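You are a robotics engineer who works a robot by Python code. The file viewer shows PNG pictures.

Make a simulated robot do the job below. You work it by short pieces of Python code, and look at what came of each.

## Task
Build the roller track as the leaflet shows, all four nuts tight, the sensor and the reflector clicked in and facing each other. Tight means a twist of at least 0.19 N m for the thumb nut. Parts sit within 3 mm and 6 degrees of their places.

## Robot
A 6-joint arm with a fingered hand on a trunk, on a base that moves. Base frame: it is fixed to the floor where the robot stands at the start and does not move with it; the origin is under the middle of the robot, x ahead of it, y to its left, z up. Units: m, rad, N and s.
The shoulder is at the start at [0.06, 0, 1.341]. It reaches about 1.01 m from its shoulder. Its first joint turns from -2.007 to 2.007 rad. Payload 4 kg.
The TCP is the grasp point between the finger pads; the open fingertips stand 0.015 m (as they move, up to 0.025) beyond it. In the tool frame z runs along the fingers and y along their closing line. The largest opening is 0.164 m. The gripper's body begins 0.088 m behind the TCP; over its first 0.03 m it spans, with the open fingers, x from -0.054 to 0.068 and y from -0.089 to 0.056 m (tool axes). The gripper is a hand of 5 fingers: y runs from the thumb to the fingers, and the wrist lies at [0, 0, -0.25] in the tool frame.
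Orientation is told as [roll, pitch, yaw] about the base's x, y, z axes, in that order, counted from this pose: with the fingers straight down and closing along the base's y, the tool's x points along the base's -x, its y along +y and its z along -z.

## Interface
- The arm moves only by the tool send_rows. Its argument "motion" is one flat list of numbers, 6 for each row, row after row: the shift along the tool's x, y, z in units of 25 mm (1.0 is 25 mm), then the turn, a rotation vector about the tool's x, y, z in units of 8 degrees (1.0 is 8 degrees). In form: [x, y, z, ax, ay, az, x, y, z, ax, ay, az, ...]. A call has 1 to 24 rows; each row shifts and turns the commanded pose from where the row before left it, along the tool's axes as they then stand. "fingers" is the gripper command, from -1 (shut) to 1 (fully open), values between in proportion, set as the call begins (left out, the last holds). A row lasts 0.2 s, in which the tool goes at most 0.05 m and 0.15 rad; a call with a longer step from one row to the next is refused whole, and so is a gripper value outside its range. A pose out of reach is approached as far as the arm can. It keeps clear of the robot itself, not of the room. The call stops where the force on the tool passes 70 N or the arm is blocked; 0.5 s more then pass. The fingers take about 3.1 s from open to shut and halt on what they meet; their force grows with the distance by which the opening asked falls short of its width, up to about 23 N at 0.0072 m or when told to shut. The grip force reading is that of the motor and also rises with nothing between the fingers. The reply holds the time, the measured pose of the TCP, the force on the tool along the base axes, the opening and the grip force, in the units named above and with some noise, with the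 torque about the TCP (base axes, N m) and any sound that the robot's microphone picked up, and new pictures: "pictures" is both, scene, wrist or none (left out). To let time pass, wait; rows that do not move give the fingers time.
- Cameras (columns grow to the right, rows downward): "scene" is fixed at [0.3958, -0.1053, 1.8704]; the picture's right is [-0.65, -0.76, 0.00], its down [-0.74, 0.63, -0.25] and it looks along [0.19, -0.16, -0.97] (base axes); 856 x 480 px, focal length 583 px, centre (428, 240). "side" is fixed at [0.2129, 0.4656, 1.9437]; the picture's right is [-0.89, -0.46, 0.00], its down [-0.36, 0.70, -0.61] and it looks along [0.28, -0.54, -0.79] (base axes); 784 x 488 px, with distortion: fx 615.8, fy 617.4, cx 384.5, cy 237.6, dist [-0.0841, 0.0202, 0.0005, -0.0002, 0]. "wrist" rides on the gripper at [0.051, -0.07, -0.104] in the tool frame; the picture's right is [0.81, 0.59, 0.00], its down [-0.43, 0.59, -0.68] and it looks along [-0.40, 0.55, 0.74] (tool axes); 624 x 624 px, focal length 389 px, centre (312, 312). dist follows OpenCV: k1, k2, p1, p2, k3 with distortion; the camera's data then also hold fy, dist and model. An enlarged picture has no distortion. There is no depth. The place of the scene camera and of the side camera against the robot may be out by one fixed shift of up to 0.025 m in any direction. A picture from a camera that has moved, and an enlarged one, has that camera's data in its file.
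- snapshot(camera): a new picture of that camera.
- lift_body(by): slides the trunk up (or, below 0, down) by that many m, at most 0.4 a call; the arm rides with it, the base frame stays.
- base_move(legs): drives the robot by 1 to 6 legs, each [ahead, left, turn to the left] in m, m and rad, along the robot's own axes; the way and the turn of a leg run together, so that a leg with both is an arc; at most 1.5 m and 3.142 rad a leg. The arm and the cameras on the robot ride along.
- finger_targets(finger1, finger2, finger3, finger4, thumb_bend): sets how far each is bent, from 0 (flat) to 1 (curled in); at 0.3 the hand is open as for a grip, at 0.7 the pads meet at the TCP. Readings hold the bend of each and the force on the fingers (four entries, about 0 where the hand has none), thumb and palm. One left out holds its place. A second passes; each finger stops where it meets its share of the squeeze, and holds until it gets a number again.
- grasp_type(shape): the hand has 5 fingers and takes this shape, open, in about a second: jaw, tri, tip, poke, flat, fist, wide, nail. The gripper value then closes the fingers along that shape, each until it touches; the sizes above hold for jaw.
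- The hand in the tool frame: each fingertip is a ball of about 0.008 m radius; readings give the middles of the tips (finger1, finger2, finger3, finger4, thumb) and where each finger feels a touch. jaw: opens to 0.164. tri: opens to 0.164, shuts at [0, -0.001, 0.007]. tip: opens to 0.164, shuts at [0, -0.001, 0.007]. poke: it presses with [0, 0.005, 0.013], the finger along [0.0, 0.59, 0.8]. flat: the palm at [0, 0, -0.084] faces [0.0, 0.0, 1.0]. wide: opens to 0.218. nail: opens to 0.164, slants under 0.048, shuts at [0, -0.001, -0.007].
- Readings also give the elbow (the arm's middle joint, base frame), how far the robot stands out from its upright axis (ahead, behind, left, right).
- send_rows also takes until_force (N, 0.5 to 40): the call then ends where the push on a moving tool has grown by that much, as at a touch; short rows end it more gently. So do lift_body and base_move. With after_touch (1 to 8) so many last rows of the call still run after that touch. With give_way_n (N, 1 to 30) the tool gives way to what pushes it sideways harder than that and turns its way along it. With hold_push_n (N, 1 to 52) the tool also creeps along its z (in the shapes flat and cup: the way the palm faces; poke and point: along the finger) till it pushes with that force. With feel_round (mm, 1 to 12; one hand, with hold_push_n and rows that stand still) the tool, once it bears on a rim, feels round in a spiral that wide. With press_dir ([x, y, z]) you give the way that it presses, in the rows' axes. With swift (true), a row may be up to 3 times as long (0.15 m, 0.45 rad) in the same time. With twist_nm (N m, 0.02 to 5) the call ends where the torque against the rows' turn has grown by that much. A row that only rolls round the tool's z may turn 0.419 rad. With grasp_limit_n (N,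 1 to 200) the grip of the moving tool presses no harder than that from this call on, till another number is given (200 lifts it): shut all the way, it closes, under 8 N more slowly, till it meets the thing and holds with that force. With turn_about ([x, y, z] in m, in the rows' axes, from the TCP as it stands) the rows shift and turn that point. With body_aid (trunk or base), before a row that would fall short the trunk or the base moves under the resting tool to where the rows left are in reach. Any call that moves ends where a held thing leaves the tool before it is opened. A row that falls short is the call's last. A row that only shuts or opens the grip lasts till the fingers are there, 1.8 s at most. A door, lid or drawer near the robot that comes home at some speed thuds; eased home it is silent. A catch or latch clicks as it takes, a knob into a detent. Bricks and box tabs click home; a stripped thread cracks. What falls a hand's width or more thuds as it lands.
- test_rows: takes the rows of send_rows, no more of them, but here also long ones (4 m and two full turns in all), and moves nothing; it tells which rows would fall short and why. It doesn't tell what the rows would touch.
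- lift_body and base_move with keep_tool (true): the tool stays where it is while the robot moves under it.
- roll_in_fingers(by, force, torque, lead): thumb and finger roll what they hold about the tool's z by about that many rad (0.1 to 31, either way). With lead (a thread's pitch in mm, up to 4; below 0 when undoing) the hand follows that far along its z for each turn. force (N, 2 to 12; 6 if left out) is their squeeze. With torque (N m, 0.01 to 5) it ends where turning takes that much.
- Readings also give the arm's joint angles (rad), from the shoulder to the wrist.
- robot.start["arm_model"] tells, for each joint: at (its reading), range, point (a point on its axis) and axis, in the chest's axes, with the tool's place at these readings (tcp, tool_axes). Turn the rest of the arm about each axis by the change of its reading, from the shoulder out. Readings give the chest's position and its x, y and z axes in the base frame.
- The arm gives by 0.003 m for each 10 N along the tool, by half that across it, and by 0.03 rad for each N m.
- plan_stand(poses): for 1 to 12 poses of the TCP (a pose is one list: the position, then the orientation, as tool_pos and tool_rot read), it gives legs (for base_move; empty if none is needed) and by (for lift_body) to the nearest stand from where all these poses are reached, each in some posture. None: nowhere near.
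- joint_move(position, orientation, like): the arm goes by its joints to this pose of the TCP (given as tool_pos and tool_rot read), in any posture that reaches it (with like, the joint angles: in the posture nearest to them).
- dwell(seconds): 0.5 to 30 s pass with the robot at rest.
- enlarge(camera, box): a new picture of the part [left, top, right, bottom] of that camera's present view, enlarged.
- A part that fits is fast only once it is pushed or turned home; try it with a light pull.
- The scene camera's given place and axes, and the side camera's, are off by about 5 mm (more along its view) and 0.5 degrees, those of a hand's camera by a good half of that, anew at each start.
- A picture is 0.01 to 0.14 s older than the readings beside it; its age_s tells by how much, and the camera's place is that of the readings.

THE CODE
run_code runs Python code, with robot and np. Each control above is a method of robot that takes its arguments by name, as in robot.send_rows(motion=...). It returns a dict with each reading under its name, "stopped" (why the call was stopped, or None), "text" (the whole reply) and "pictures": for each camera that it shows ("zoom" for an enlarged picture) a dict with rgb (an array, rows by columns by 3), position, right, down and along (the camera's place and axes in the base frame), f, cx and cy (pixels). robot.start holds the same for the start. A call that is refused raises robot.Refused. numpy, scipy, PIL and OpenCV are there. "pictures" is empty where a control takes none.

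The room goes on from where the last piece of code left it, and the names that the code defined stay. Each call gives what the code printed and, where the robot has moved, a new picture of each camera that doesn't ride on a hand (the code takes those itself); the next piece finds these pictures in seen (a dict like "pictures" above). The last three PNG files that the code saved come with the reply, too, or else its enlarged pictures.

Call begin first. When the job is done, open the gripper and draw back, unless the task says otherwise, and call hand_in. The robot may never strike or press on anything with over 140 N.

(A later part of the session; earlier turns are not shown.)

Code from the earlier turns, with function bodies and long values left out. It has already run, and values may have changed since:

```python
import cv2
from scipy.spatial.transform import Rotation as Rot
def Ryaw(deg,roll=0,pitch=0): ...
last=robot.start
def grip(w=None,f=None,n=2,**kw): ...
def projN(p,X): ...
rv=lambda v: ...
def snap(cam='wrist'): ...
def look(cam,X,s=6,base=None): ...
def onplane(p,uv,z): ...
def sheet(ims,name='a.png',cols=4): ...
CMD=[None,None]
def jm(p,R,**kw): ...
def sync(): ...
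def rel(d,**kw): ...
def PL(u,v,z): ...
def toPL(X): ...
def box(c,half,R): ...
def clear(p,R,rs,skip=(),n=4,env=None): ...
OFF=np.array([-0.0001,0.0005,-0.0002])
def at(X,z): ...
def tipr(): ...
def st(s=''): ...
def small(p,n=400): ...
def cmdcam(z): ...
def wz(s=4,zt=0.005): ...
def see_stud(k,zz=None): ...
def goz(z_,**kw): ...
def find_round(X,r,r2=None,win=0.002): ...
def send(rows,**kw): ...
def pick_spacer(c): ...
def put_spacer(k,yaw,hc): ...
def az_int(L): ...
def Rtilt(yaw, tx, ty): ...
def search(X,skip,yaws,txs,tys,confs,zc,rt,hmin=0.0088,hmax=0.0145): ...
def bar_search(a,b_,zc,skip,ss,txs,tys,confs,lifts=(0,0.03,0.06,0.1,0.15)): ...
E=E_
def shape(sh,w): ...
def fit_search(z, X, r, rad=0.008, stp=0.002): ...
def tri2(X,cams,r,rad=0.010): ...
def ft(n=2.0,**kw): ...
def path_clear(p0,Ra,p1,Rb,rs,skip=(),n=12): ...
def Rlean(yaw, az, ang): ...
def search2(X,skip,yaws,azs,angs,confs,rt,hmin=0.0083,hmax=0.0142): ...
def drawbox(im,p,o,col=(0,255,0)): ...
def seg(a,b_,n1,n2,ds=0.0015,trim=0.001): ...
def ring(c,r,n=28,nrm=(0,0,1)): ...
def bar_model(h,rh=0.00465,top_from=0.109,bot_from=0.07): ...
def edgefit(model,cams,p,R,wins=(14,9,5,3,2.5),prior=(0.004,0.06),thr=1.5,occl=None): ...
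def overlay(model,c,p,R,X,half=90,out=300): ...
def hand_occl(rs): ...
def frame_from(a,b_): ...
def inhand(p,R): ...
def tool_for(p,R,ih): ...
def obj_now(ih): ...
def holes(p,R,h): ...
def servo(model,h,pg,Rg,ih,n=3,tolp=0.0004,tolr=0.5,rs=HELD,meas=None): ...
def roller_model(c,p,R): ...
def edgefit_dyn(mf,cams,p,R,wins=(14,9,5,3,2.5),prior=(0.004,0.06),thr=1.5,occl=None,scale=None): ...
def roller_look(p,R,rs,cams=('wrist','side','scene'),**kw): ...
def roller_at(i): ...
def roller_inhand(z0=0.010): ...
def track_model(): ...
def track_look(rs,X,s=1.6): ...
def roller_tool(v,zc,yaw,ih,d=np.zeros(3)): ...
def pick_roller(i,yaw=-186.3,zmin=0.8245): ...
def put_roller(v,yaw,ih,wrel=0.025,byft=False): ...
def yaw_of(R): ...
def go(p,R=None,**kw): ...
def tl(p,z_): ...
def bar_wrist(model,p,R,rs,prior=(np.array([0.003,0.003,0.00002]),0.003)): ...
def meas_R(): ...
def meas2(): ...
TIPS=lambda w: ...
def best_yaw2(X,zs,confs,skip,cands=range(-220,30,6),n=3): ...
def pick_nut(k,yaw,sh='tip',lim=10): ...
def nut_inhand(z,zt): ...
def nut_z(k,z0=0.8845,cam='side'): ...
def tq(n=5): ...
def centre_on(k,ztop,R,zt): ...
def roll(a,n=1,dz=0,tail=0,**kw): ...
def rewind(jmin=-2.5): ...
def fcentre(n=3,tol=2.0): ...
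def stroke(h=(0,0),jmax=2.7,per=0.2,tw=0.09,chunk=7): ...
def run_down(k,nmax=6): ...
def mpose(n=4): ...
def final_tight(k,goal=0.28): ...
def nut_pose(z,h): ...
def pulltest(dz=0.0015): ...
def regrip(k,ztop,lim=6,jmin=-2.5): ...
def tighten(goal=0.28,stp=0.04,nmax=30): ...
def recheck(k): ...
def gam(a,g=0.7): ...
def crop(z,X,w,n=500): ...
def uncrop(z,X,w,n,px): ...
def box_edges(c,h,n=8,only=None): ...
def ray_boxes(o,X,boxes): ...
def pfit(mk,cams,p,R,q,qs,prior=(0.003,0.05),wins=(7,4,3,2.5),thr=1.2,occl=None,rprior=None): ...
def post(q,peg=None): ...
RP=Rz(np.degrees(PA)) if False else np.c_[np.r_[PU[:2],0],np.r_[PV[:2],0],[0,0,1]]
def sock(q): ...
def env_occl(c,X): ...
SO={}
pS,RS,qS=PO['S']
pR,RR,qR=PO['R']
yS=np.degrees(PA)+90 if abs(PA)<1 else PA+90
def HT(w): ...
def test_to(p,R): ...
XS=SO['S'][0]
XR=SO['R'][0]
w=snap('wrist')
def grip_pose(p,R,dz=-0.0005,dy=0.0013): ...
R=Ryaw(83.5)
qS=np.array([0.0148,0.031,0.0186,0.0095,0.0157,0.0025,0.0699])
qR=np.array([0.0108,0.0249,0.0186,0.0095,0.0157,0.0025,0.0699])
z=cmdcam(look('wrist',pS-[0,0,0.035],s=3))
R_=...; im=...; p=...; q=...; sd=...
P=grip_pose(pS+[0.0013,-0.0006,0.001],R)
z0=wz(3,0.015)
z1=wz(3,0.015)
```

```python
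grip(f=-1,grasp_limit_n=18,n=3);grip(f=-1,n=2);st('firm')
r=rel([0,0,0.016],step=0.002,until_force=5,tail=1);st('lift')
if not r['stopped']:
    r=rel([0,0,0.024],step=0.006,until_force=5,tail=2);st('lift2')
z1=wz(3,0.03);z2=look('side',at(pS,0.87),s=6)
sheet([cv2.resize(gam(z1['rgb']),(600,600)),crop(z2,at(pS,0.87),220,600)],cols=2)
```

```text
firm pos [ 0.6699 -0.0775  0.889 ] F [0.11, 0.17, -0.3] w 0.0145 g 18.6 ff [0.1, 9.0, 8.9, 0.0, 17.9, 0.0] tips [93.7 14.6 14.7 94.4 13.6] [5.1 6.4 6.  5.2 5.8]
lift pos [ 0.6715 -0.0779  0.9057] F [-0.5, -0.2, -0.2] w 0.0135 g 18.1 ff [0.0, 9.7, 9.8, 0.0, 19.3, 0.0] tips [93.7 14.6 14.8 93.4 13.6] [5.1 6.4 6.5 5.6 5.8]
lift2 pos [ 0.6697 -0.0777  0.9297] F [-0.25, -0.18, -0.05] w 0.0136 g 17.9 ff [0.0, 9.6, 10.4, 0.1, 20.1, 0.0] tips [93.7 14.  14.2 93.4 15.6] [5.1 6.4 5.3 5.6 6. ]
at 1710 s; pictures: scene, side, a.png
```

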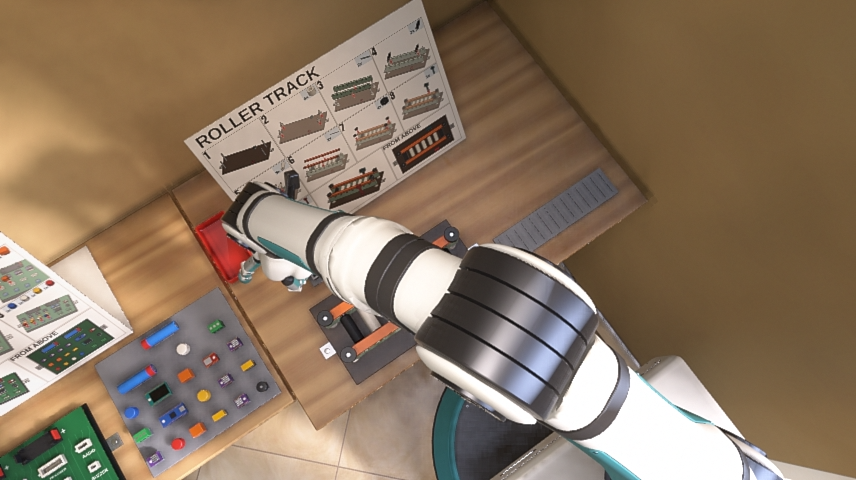

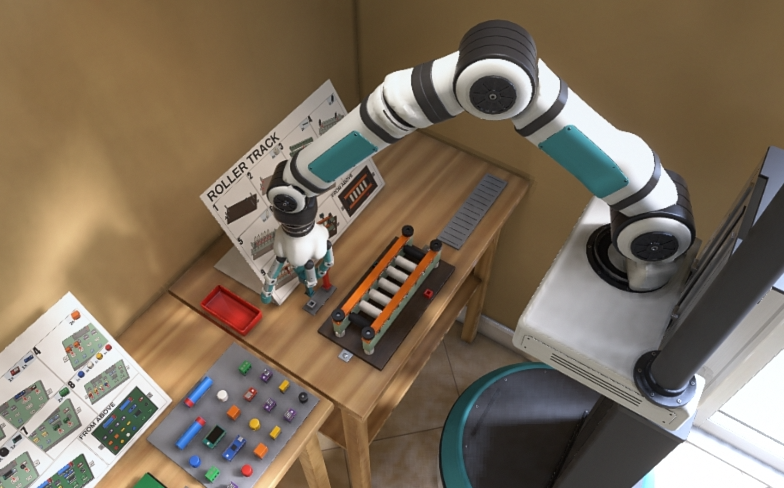

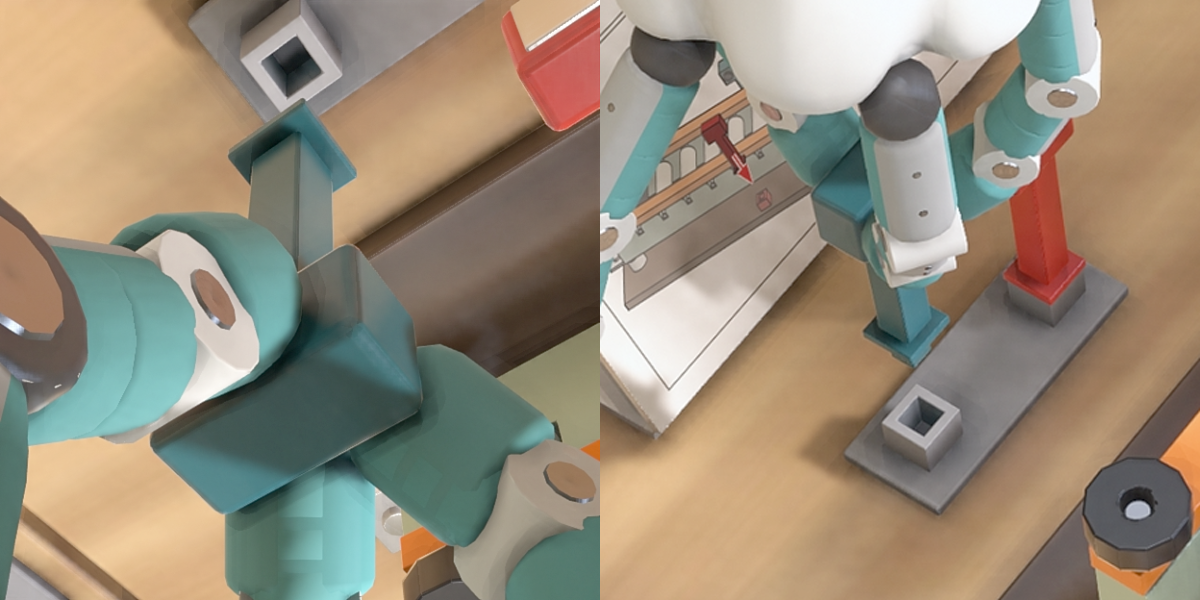

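```python
goz(0.995,step=0.015);R=Ryaw(82.9)
go(at(XS+R[:,1]*0.0013,0.995)-OFF,R,step=0.02);
go(at(XS+R[:,1]*0.0013,0.935)-OFF,step=0.01,until_force=3,tail=3);st('above');print(last['joint angles'],mpose(3)-CMD[0]-OFF)
p0=CMD[0]+OFF-R[:,1]*0.0013
HS=[94,14,14,94,14]
zw=cmdcam(look('wrist',p0-[0,0,0.035],s=3));zs=look('side',p0-[0,0,0.05],s=6);zc=look('scene',p0-[0,0,0.05],s=6)
def hocc(rs):
    o=hand_occl(rs)
    return lambda c,X:o(c,X)|(env_occl(c,X) if c.get('cam')!='wrist' else False)
pw,Rw,q,sd,im=pfit(post,[zw],p0,RP,qS,[0.00002]*7,prior=(0.0015,0.05),wins=(12,7,4,2.5),occl=hocc(HS))
print('wrist',(pw-p0)*1e3,np.degrees(Rot.from_matrix(RP.T@Rw).as_rotvec()),sd[:6]*1e3)
sheet([cv2.resize(im[0],(600,600)),crop(zs,p0-[0,0,0.05],170,600)],cols=2)
```

```text
above pos [ 0.5922 -0.2263  0.9349] F [0.18, 0.16, 0.24] w 0.0137 g 17.8 ff [0.1, 10.4, 10.1, 0.1, 20.4, 0.0] tips [93.7 14.5 13.5 93.4 15.1] [5.1 6.6 6.3 5.6 6.5]
[-0.161, 0.541, 0.0, 2.025, -0.009, 0.574, -2.958] [-0.0003  0.0006 -0.0002]
wrist [1.283  0.647  0.4078] [-0.0256  0.9575 -0.669 ] [0.1892 0.1445 0.2599 1.4655 1.8924 5.4004]
at 1718 s; pictures: scene, side, a.png
```

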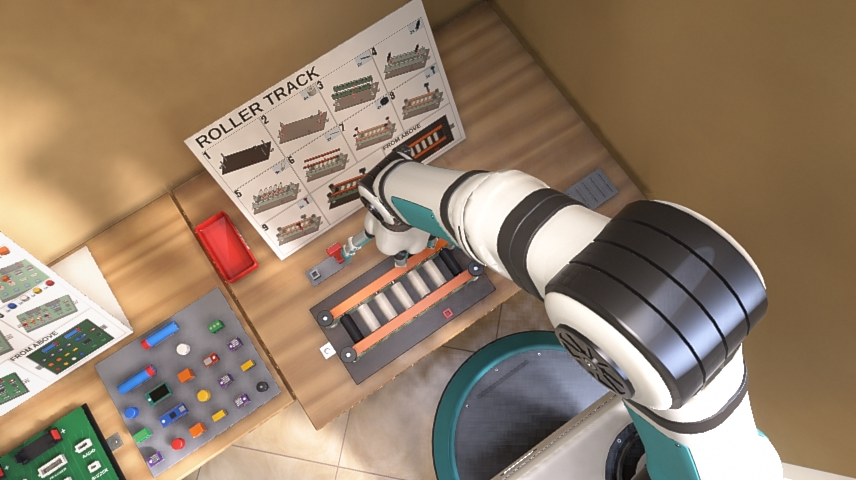

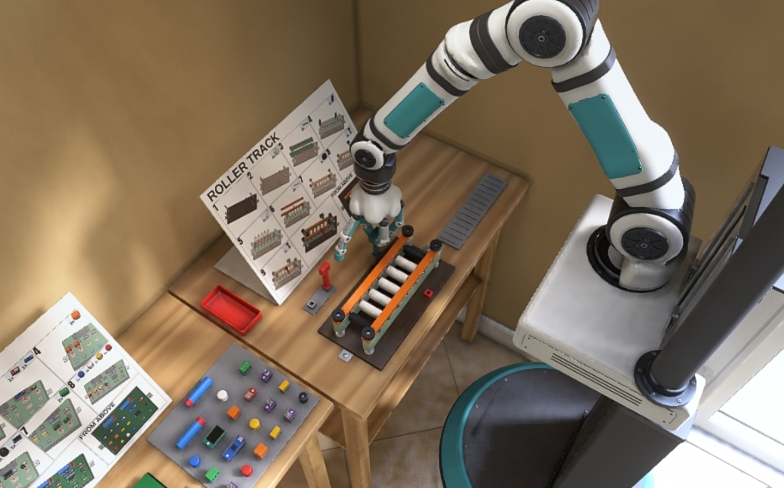

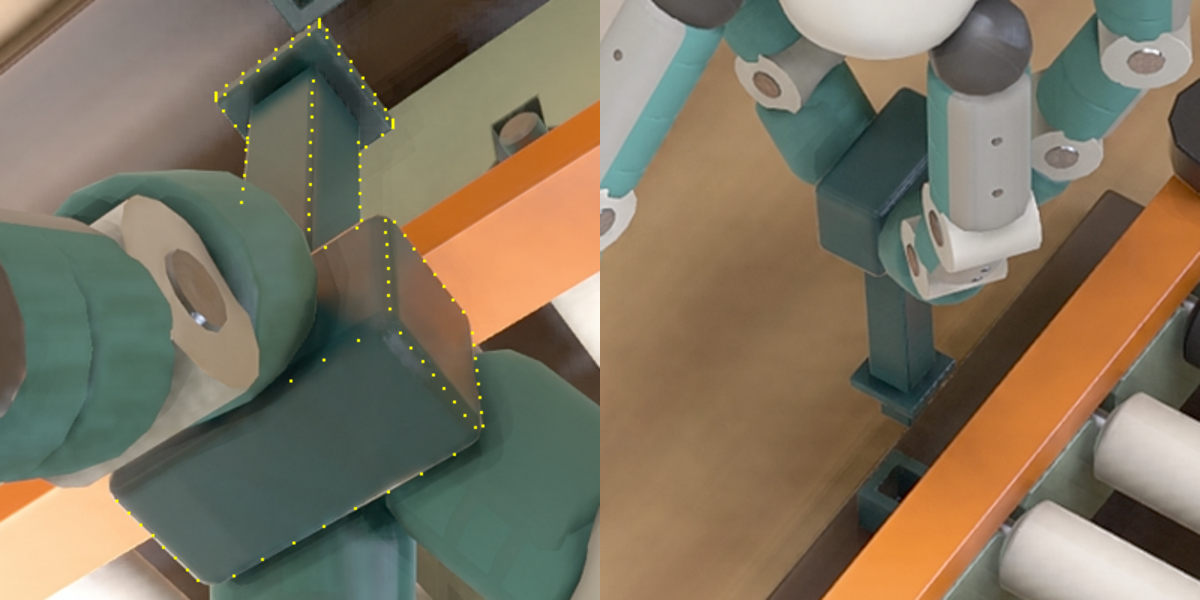

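```python
def cam_shift(z,d):
    q=dict(z);q['position']=np.asarray(z['position'])+d;return q
def post_occl(p,R_,q):
    B_=post(q)[1]
    return lambda c,X: ray_boxes(R_.T@(c['position']-p),(X-p)@R_,[(a,np.array(b)+0.0007) for a,b in B_])
def meas_post(k,p0,R0,q,peg=None,cams=('side',),rs=HS,dfix=None):
    Xs,_,qs_=SO[k]
    zw=cmdcam(look('wrist',p0-[0,0,0.04],s=3));ims=[]
    pw,Rw,_,sd,im=pfit(post,[zw],p0,R0,q,[0.00002]*7,prior=(0.0015,0.05),wins=(12,7,4,2.5),occl=hocc(rs))
    if dfix is None:
        zk=cmdcam(look('wrist',Xs,s=6))
        ps,Rs_,_,sds,im=pfit(sock,[zk],Xs,RP,[0.0136,0.00845,0.012],[0.00002,0.00002,0.0005],prior=(0.002,0.05),rprior=[0.002,0.002,0.005],wins=(9,5,3,2.5),occl=post_occl(pw,Rw,q));ims+=im
        d=onplane(zk,projN(zk,ps),Xs[2])-Xs
    else: d=dfix
    zw2=cam_shift(zw,-d);zz=[look(c,p0-[0,0,0.05],s=6) for c in cams]
    p,R_,_,sd,im=pfit(lambda q_:post(q_,peg),[zw2]+zz,pw-d,Rw,q,[0.00002]*7,prior=(0.003,0.05),wins=(7,4,3,2.5),occl=hocc(rs));ims+=im
    tip=p-R_[:,2]*0.083
    print('cam off',np.round(d*1e3,2),'| tip-socket (u,v,z)',np.round(RP.T@(tip-Xs)*1e3,2),'rot',np.round(np.degrees(Rot.from_matrix(RP.T@R_).as_rotvec()),2),'sd',np.round(sd[:6]*1e3,2))
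    return p,R_,d,ims,zz
p,R_,d,ims,zz=meas_post('S',pw,Rw,qS)
sheet(ims+[crop(zz[0],p-R_[:,2]*0.078,40,400)],cols=4)
```

```text
cam off [ 0.76 -0.04  0.  ] | tip-socket (u,v,z) [-0.73  0.24 30.64] rot [-0.09  0.9  -0.52] sd [0.05 0.05 0.07 1.08 1.03 3.8 ]
at 1718 s; pictures: a.png
```

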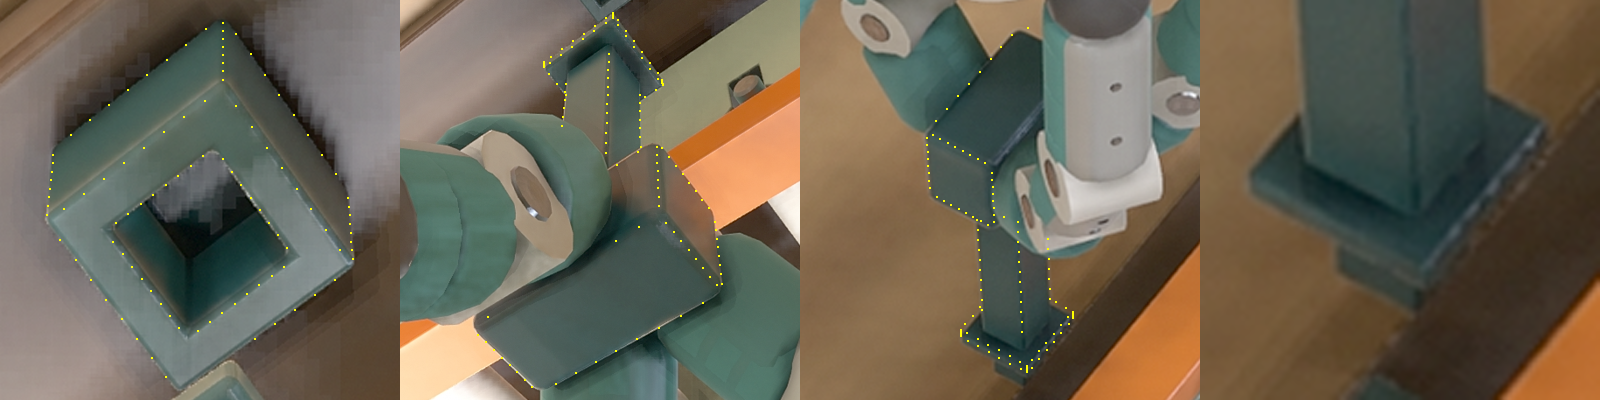

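```python
pp,Rp,qq,sd,im=pfit(lambda q_:post(qS,q_),zz,p,R_,[0.008,0.011],[0.0005,0.003],prior=(0.00002,0.0002),wins=(5,3,2.5),occl=hocc(HS));print('peg',qq*1e3,sd[6:]*1e3)
LT=0.0724+qq[1]
def move_post(p,R_,k,gap,fix_rot=True,yaw_gain=0.0,**kw):
    Xs=SO[k][0];tip=p-R_[:,2]*LT
    w=Rot.from_matrix(RP@R_.T).as_rotvec();w[2]*=yaw_gain
    if not fix_rot: w*=0
    dR=rv(w);T=CMD[0]+OFF
    Tn=Xs+[0,0,gap]+dR@(T-tip)
    r=go(Tn-OFF,dR@CMD[1],**kw)
    return Xs+[0,0,gap]+dR@R_[:,2]*LT,dR@R_
p1,R1=move_post(p,R_,'S',0.007,step=0.004,until_force=2.5,tail=3);st('near');print(last['joint angles'])
p,R_,d,ims,zz=meas_post('S',p1,R1,qS,peg=qq)
sheet(im+ims+[crop(zz[0],XS+[0,0,0.008],50,400)],cols=3)
```

```text
peg [ 7.9998 11.602 ] [0.1907 0.224 ]
near pos [ 0.592  -0.2292  0.912 ] F [0.34, -0.18, -0.04] w 0.0137 g 18.1 ff [0.0, 10.5, 10.1, 0.1, 20.7, 0.1] tips [93.7 14.5 13.5 93.4 15.4] [5.1 6.6 6.3 5.6 6.1]
[-0.155, 0.588, 0.0, 2.03, 0.0, 0.508, -2.971]
cam off [-0.06 -0.02  0.  ] | tip-socket (u,v,z) [0.73 0.25 7.34] rot [-0.07 -0.39 -1.09] sd [0.06 0.05 0.07 1.01 1.07 3.56]
at 1720 s; pictures: scene, side, a.png
```

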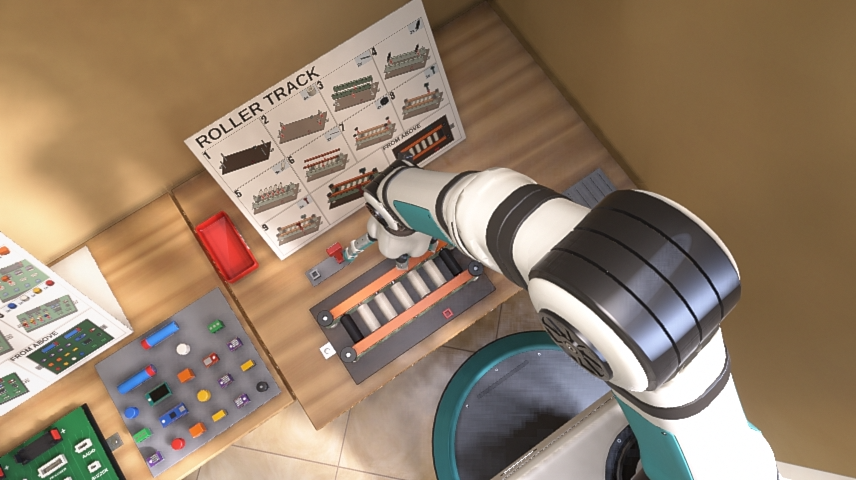

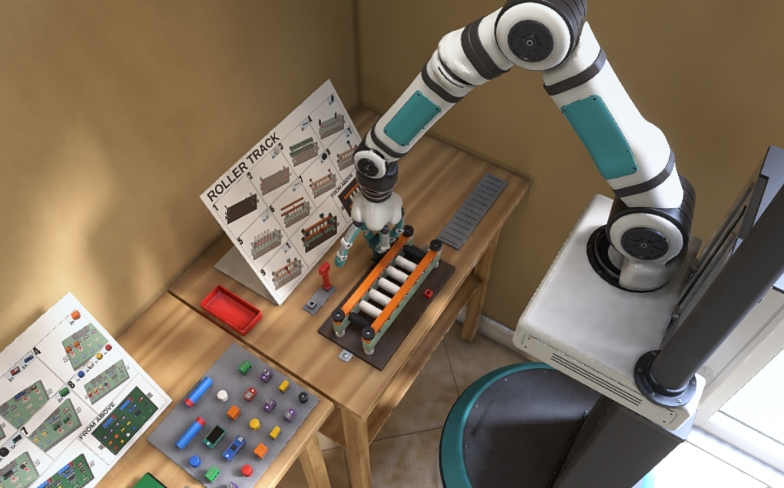

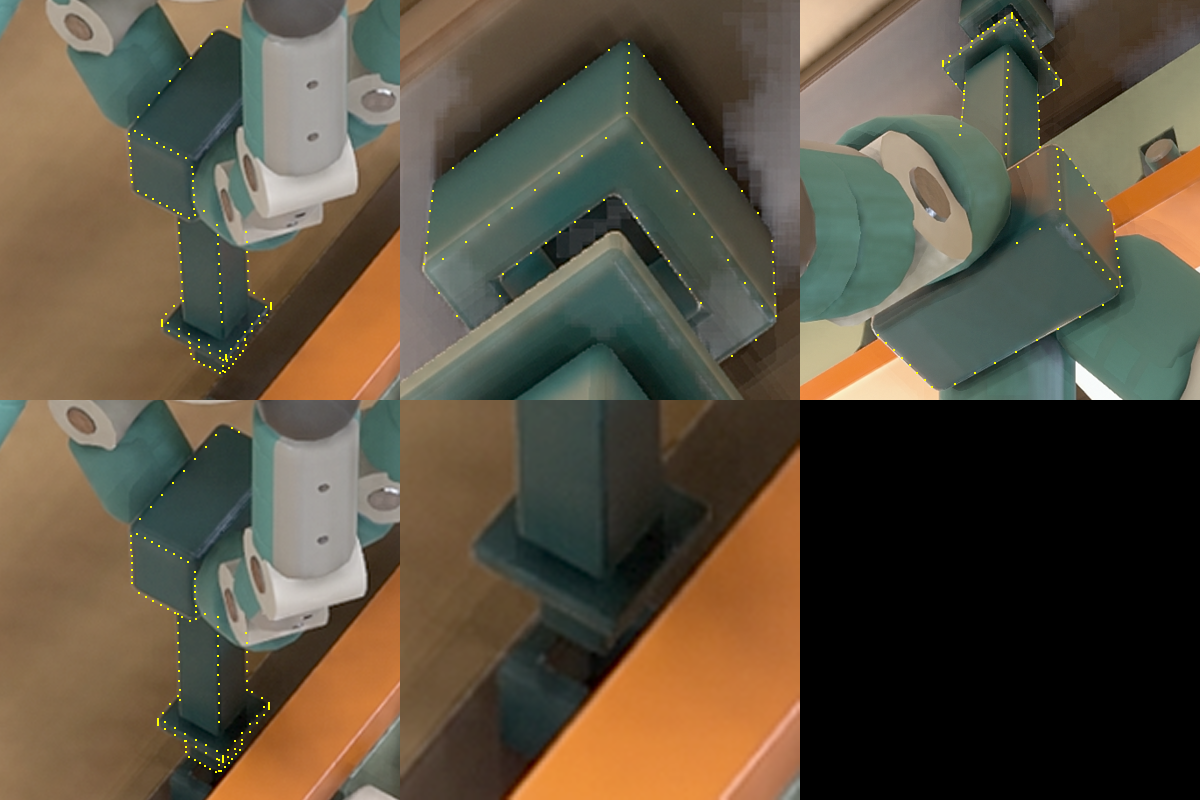

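```python
p1,R1=move_post(p,R_,'S',0.002,fix_rot=False,step=0.002,until_force=2.5,tail=3);st('near');print(last['joint angles'])
p,R_,d,ims,zz=meas_post('S',p1,R1,qS,peg=qq)
sheet(ims+[crop(zz[0],XS+[0,0,0.008],50,400)],cols=4)
```

```text
near pos [ 0.5917 -0.2278  0.9072] F [-0.23, 0.19, 0.05] w 0.0142 g 18.1 ff [0.0, 10.8, 10.0, 0.0, 20.8, 0.0] tips [93.7 14.5 13.5 93.4 15.4] [5.1 6.6 6.3 5.6 6.1]
[-0.154, 0.595, 0.0, 2.033, 0.0, 0.497, -2.972]
cam off [0.71 0.42 0.  ] | tip-socket (u,v,z) [-0.68 -0.11  3.4 ] rot [ 0.25 -0.28 -1.07] sd [0.06 0.06 0.07 1.07 1.09 3.84]
at 1721 s; pictures: scene, side, a.png
```

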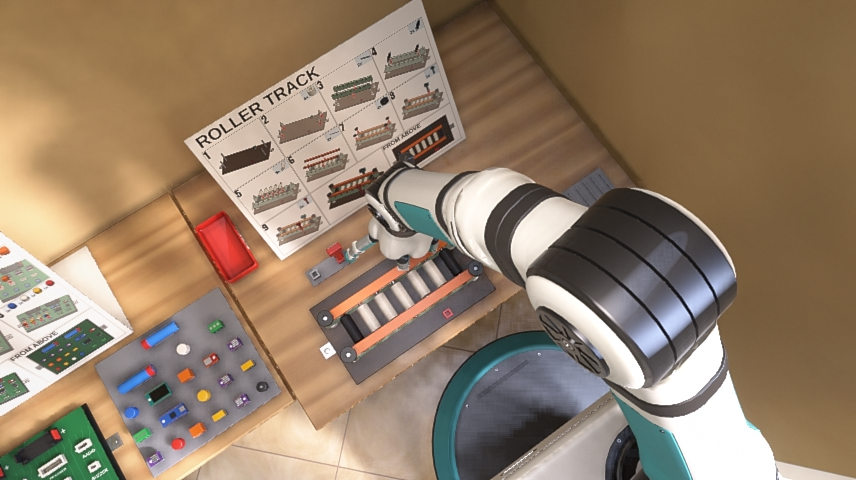

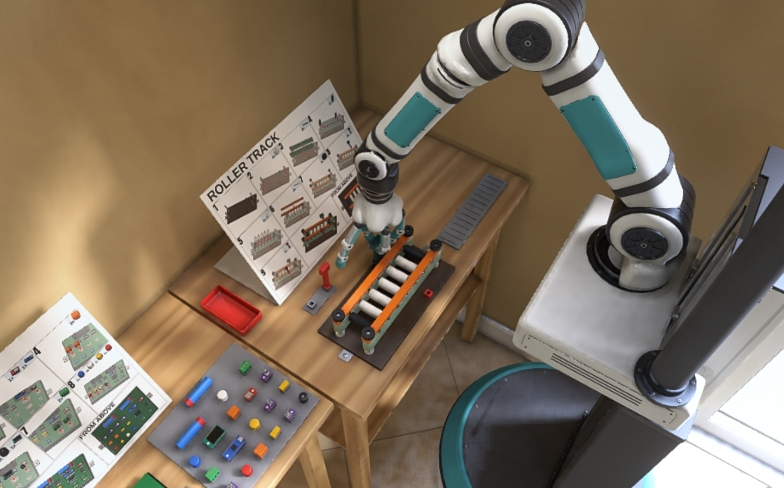

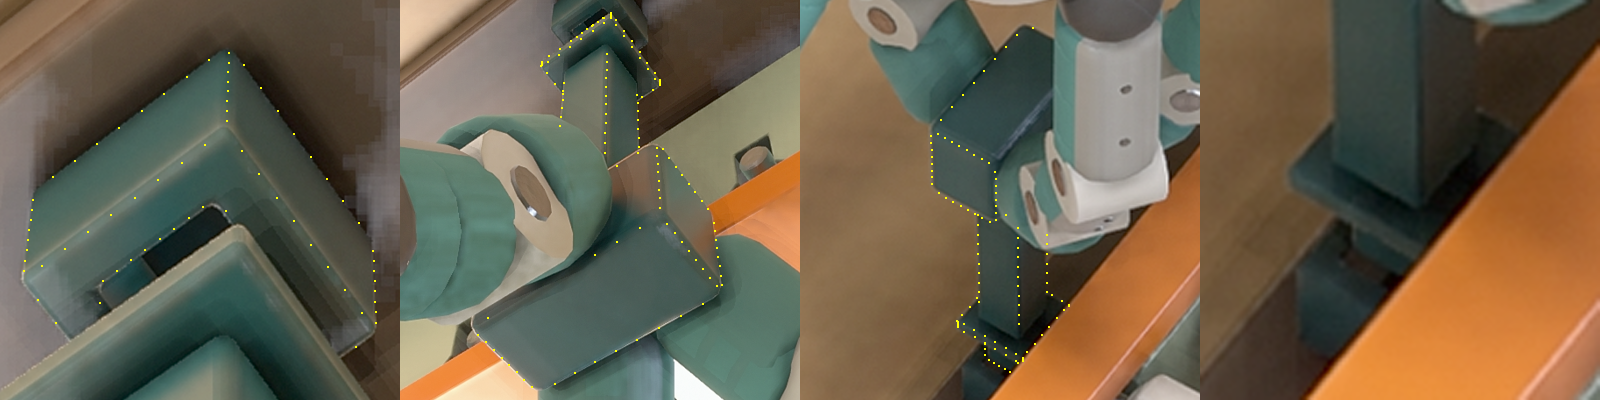

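```python
def servo(k,p,R_,q,gap=0.0012,n=5,tol=0.00025):
    for i in range(n):
        tip=p-R_[:,2]*LT;e=SO[k][0]+[0,0,gap]-tip
        if np.hypot(*e[:2])<tol and i>0: break
        rel(e*[0.6,0.6,0.8],step=0.002,until_force=2.5,tail=3)
        p,R_,d,ims,zz=meas_post(k,p+e*0.7,R_,q,peg=qq)
    return p,R_,ims,zz
p,R_,ims,zz=servo('S',p,R_,qS)
z0=mpose(3)[2];tip=p-R_[:,2]*LT;print('gap',tip[2]-XS[2])
r=rel([0,0,-0.008],step=0.0007,until_force=2.5,tail=2);T,F=tq(3);dz=mpose(3)[2]-z0;print(dz,T,F)
p,R_,d,ims,zz=meas_post('S',p+[0,0,dz],R_,qS,peg=qq)
sheet(ims+[crop(zz[0],XS+[0,0,0.008],50,400)],cols=4)
```

```text
cam off [ 1.57 -0.33  0.  ] | tip-socket (u,v,z) [-0.72 -0.4   2.5 ] rot [-0.44 -0.59 -1.11] sd [0.07 0.06 0.09 1.15 1.2  4.35]
cam off [ 1.8  -0.29  0.  ] | tip-socket (u,v,z) [-0.43 -0.29  2.4 ] rot [-0.43 -0.63 -0.86] sd [0.06 0.06 0.06 1.1  1.04 4.  ]
cam off [ 1.72 -0.24  0.  ] | tip-socket (u,v,z) [-0.18 -0.18  2.14] rot [-0.47 -0.64 -1.35] sd [0.06 0.06 0.07 1.15 1.04 3.58]
cam off [ 1.82 -0.14  0.  ] | tip-socket (u,v,z) [-0.07 -0.15  2.31] rot [-0.41 -0.63 -1.57] sd [0.07 0.06 0.07 1.11 1.08 3.31]
gap 0.0013122386824101495
-0.008899999999999797 [ 0.0267  0.0633 -0.01  ] [-0.4667  0.3333  0.2333]
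cam off [0.05 0.26 0.  ] | tip-socket (u,v,z) [ 0.64 -0.18 -5.8 ] rot [-0.23  0.24 -1.24] sd [0.06 0.05 0.08 1.03 1.03 3.25]
at 1731 s; pictures: scene, side, a.png
```

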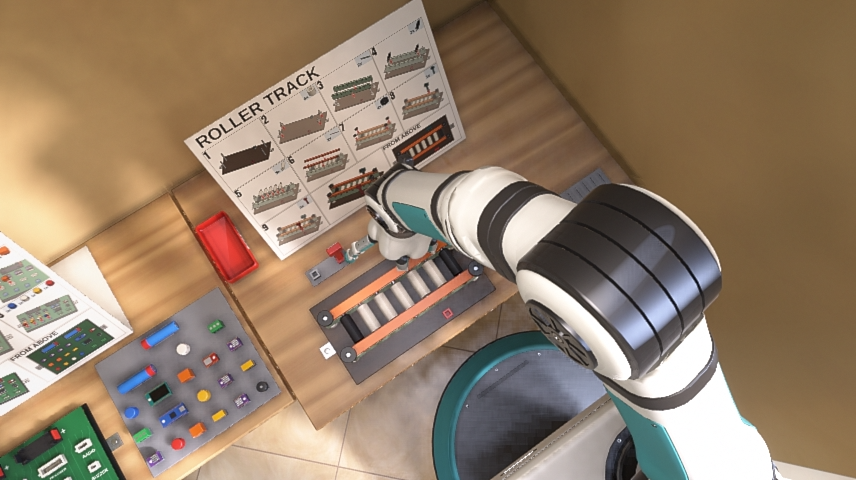

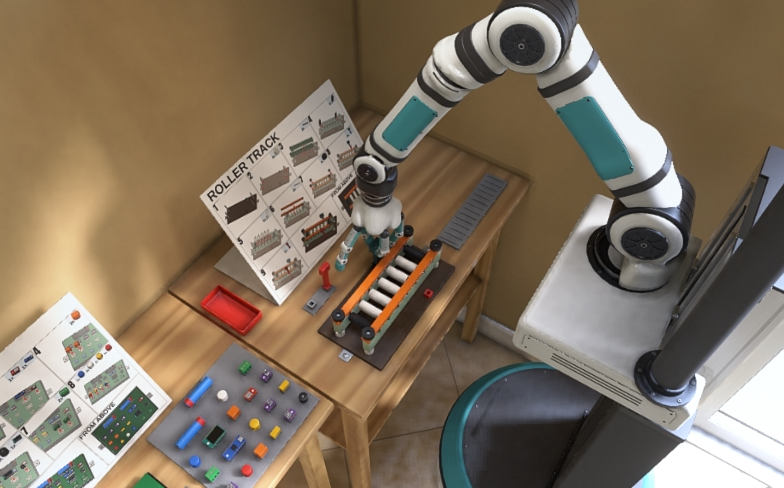

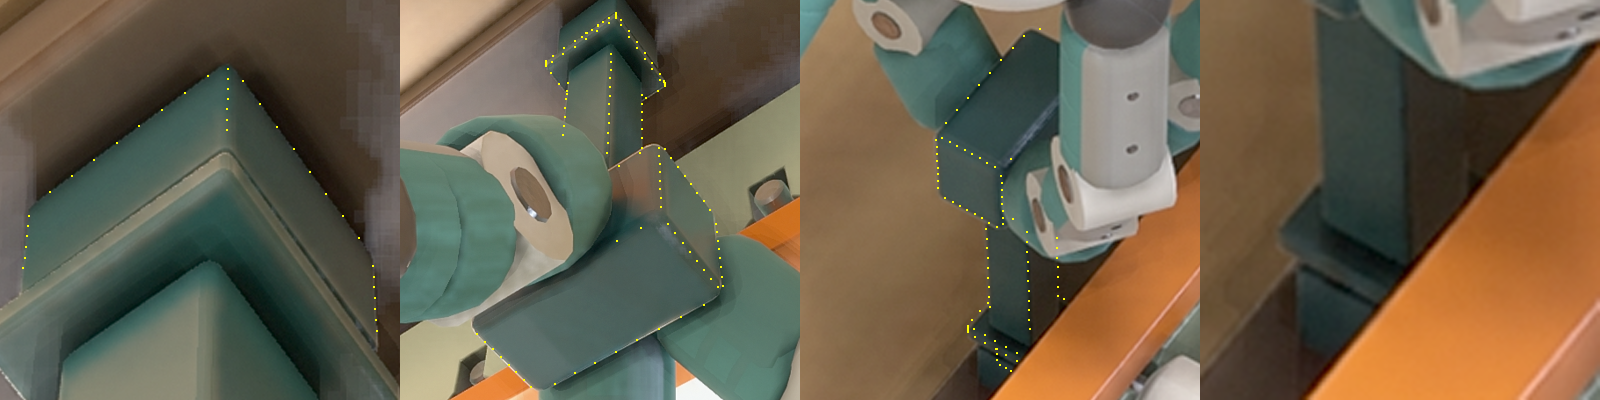

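```python
zs0=mpose(3)[2]
for i in range(12):
    r=rel([0,0,-0.0008],step=0.001,tail=2)
    T,F=tq(1);print(i,round(last['tool_pos'][2],4),F,[l for l in r['text'].split('\n') if 'sound' in l or 'click' in l or 'hear' in l])
    if 'click' in r['text'] or F[2]>16: break
st('pushed')
p,R_,d,ims,zz=meas_post('S',p+[0,0,-0.004],R_,qS,peg=None);print('head top',p[2])
sheet(ims+[crop(zz[0],XS+[0,0,0.008],50,400)],cols=4)
```

```text
0 0.8976 [ 0.5  0.3 -0.5] []
1 0.8976 [-0.3 -0.7 -0.4] []
2 0.8963 [-0.5  0.6  0.7] []
3 0.8956 [-0.2  0.2 -0.8] []
4 0.8946 [ 0.3 -0.9  0. ] []
>> heard: snap
5 0.8945 [-2.2  0.5  2. ] ['heard: snap']
6 0.8943 [-3.7 -0.7  5.9] []
7 0.8943 [-2.4 -1.   4.7] []
8 0.8941 [-2.2 -1.7  6.9] []
9 0.8938 [-4.3 -0.2  9.4] []
10 0.8936 [-3.4  0.  11.7] []
11 0.8936 [-3.5  0.1 12. ] []
pushed pos [ 0.5921 -0.2277  0.8936] F [-3.64, -0.55, 11.54] w 0.0144 g 17.8 ff [0.0, 13.1, 12.2, 0.1, 21.8, 0.0] tips [93.7 13.7 13.5 93.4 14. ] [5.1 6.6 6.3 5.6 5.7]
cam off [-1.55  2.04  0.  ] | tip-socket (u,v,z) [  1.9   -1.6  -13.62] rot [0.47 0.5  0.38] sd [0.07 0.06 0.09 1.52 1.48 3.95]
head top 0.8912756466061257
at 1746 s; pictures: scene, side, a.png
```

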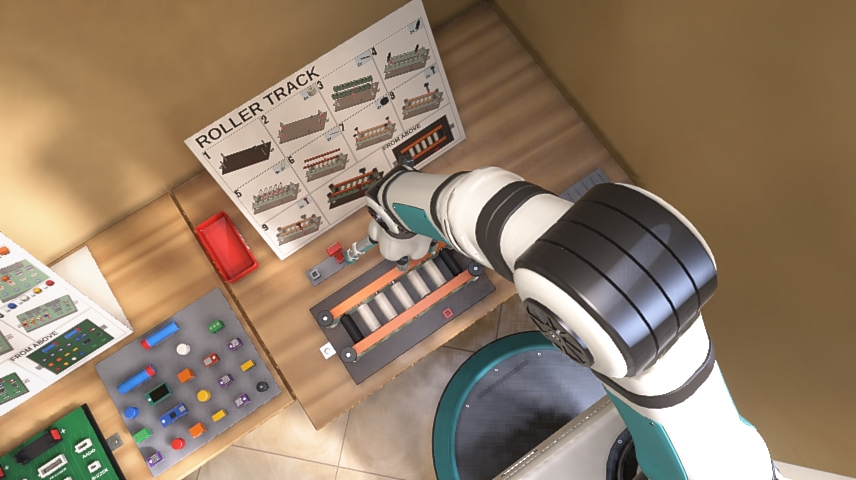

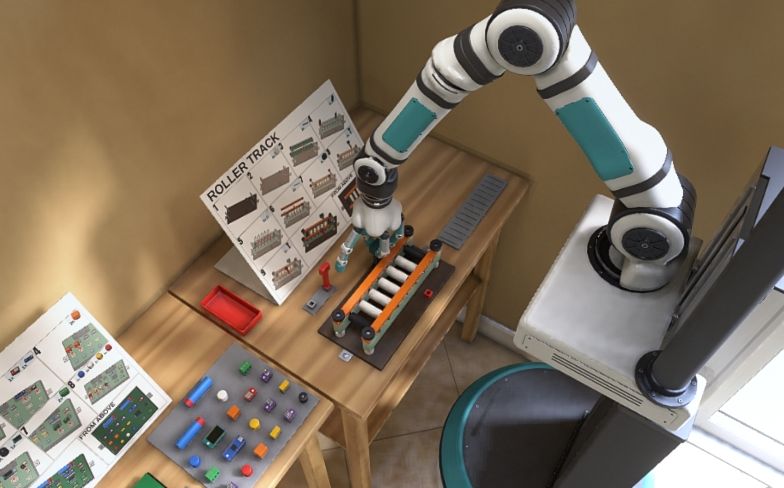

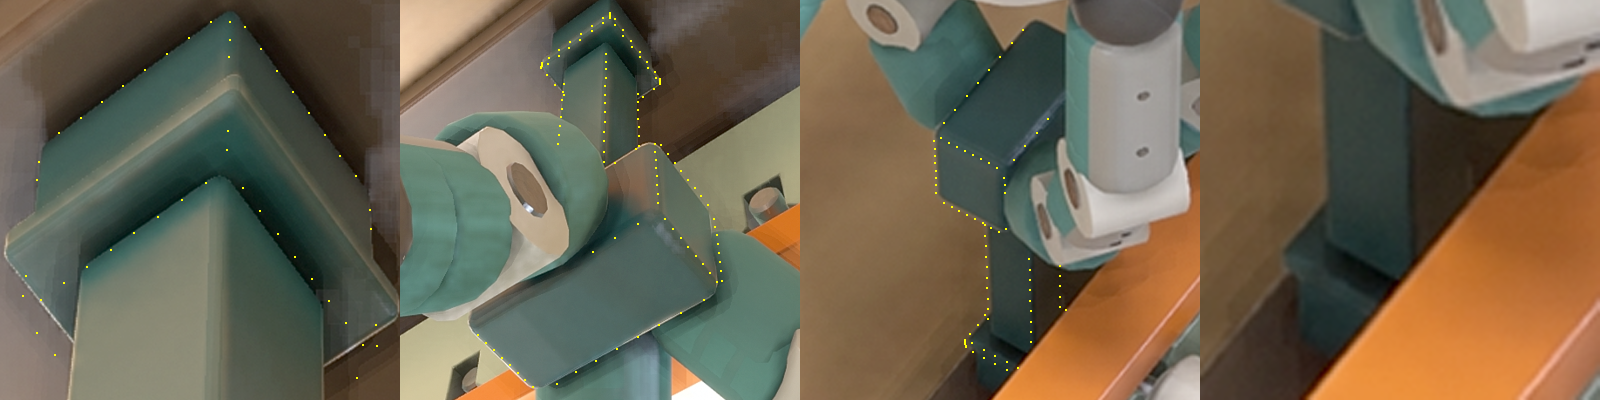

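```python
for i in range(14):
    r=rel([0,0,0.0007],step=0.001,tail=1);T,F=tq(1);print(i,round(last['tool_pos'][2],4),F)
    if F[2]<-2.8: break
rel([0,0,-0.0008],step=0.001,tail=1);print(tq(2))
```

```text
0 0.8936 [-3.1 -0.9 11.1]
1 0.8937 [-2.6 -2.7  8.9]
2 0.8938 [-3.5 -0.6  8.2]
3 0.8938 [-2.9 -0.3  7.1]
4 0.8939 [-2.5 -1.6  5.9]
5 0.8941 [-2.7 -1.2  3.7]
6 0.8941 [-2.3 -0.6  2.9]
7 0.8943 [-0.7 -1.3 -0.2]
8 0.8942 [-1.5  0.2 -0.2]
9 0.8945 [-2.  -0.4 -2.9]
(array([-0.015,  0.005, -0.005]), array([-1.5 , -0.5 , -2.75]))
at 1764 s; pictures: scene, side
```

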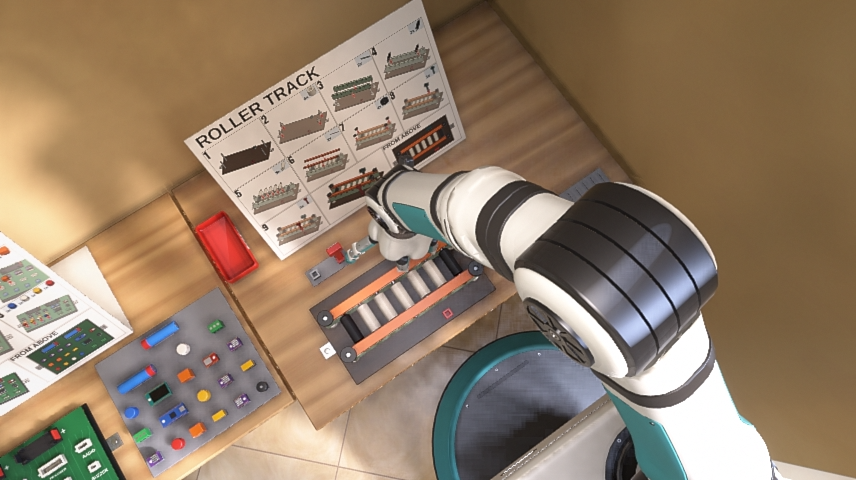

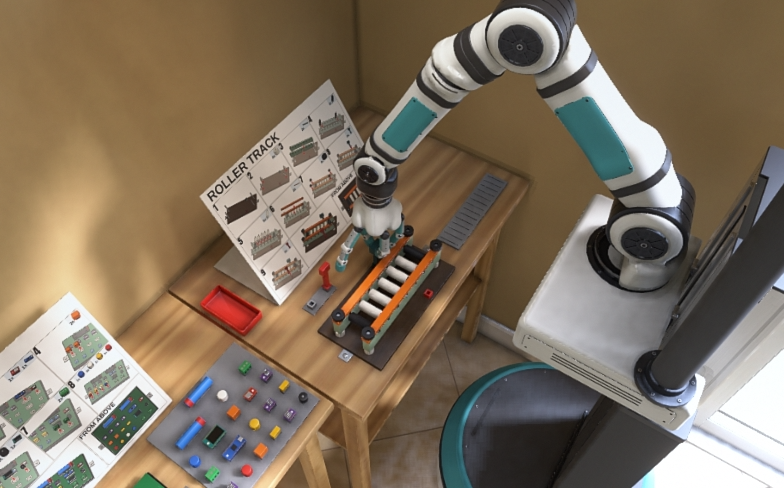

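```python
rel([0,0,-0.0008],step=0.001,tail=1)
grip(w=0.036,n=3);st('open')
r=rel([0,0,0.03],step=0.005,until_force=3);rel([0,0,0.06],step=0.02)
sync();go(PL(0.03,-0.22,1.0),Ryaw(0));go(PL(0.03,-0.22,1.0),Ryaw(-60),tail=2)
E['sens']=box(at(XS,0.858),[0.009,0.016,0.0365],RP)
ims=[]
zz=[look(c,at(XS,0.865),s=6) for c in('scene','side')]
p,R_,q,sd,im=pfit(post,zz,at(XS,0.8944),RP,qS,[0.00002]*7,occl=env_occl);ims+=im
print('sensor',np.round(np.array(toPL(p))*1e3,2),np.round(np.degrees(Rot.from_matrix(RP.T@R_).as_rotvec()),2))
zz=[look(c,pR-[0,0,0.035],s=6) for c in('scene','side')]
p,R_,q,sd,im=pfit(post,zz,pR,RR,qR,[0.00002]*7);ims+=im
print('refl',(p-pR)*1e3,np.round(np.degrees(Rot.from_matrix(RP.T@R_).as_rotvec()),2));pR,RR=p,R_
sheet(ims,cols=4)
```

```text
open pos [ 0.5919 -0.2275  0.8936] F [-0.63, -0.22, 1.03] w 0.0353 g 0.0 ff [0.1, 0.0, 0.1, 0.1, 0.0, 0.0] tips [117.3  26.5  26.7 118.7  25.9] [-12.1   6.9   7.2 -11.6   7.3]
sensor [ 67.11 -51.29 895.  ] [ 0.17  0.09 -0.22]
refl [ 0.0213 -0.0263  0.1048] [0.25 0.15 0.58]
at 1775 s; pictures: scene, side, a.png
```

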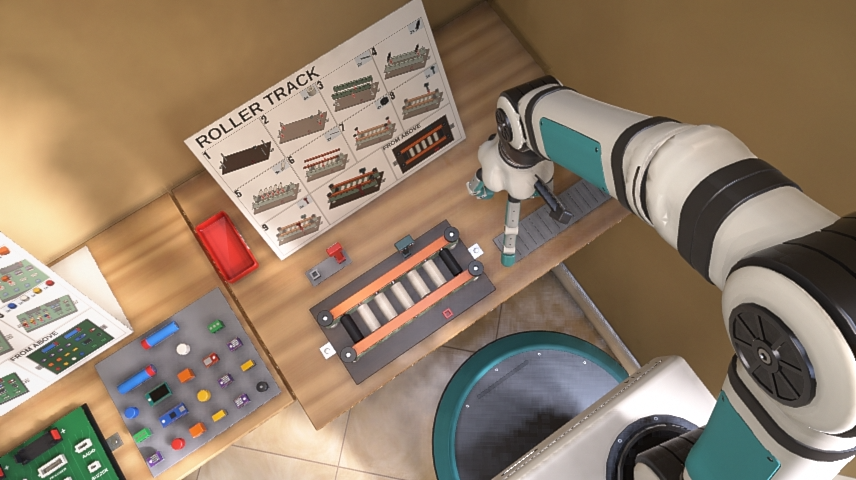

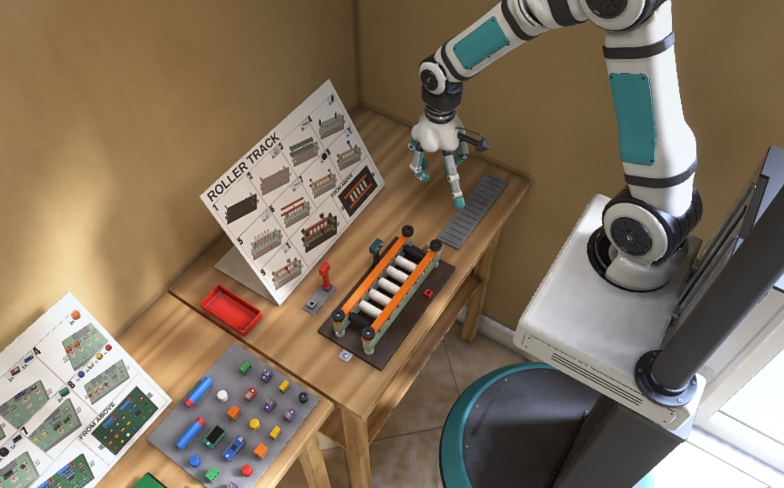

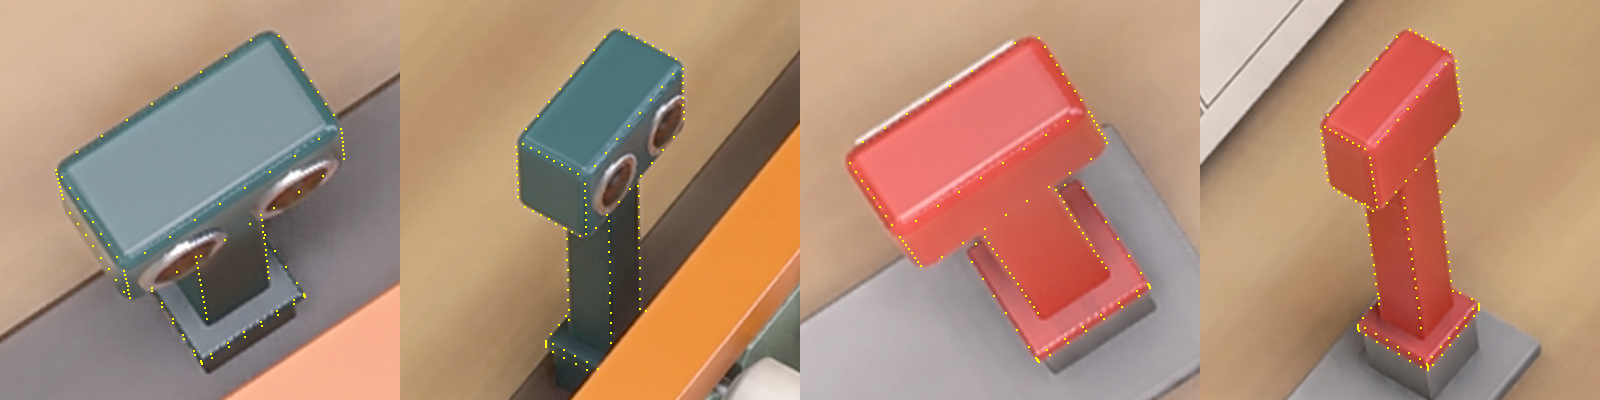

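```python
R=Ryaw(-95.7)
for z_ in(0.888,0.90,0.91):
    print([clear(at(pR,z_),R,rs,('refl',),n=1) for rs in[HT(0.008)]+TIPS(0.032)])
print([clear(at(XR,0.893),Ryaw(-96.3),rs,('refl',),n=1) for rs in[HT(0.008)]+TIPS(0.032)])
grip(w=0.032,n=2)
go(at(grip_pose(pR,R),0.98),R);jm(at(grip_pose(pR,R),0.94),R);print(last['joint angles'])
go(at(grip_pose(pR,R),0.912),step=0.006,until_force=3,tail=2);print(mpose(3)-CMD[0]-OFF)
z=cmdcam(look('wrist',pR-[0,0,0.035],s=3))
p,R_,q,sd,im=pfit(post,[z],pR,RR,qR,[0.00002]*7,prior=(0.002,0.05),rprior=[0.004,0.004,0.01],wins=(9,5,3,2.5),occl=hand_occl([118,24,24,118,24]))
print((p-pR)*1e3,np.degrees(Rot.from_matrix(RP.T@R_).as_rotvec()),sd[:6]*1e3)
sheet([cv2.resize(im[0],(600,600)),crop(look('side',at(XS,0.89),s=4),at(XS,0.89),200,600)],cols=2)
```

```text
[[(14.6, 'sens', 'f4.2')], [(8.1, 'sens', 'f4.2')], [(11.3, 'sens', 'f4.2')], [(15.2, 'sens', 'f4.2')]]
[[(14.6, 'sens', 'f4.2')], [(14.4, 'sens', 'f4.2')], [(12.4, 'sens', 'f4.2')], [(15.2, 'sens', 'f4.2')]]
[[(16.9, 'sens', 'f4.2')], [(22.4, 'sens', 'f4.2')], [(17.4, 'sens', 'f4.2')], [(17.0, 'sens', 'f4.2')]]
[[(12.2, 'stripA', 'f3.2')], [(7.4, 'stripA', 'f3.2')], [(7.4, 'stripA', 'f3.2')], [(7.4, 'stripA', 'f3.2')]]
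[-0.323, 0.695, 0.0, 1.719, -0.002, 0.728, 0.319]
[0.0014 0.0001 0.0008]
[-0.8062  1.8822 -0.5905] [0.1262 0.0167 0.6594] [0.1606 0.1232 0.3134 1.1949 1.4932 3.5806]
at 1782 s; pictures: scene, side, a.png
```

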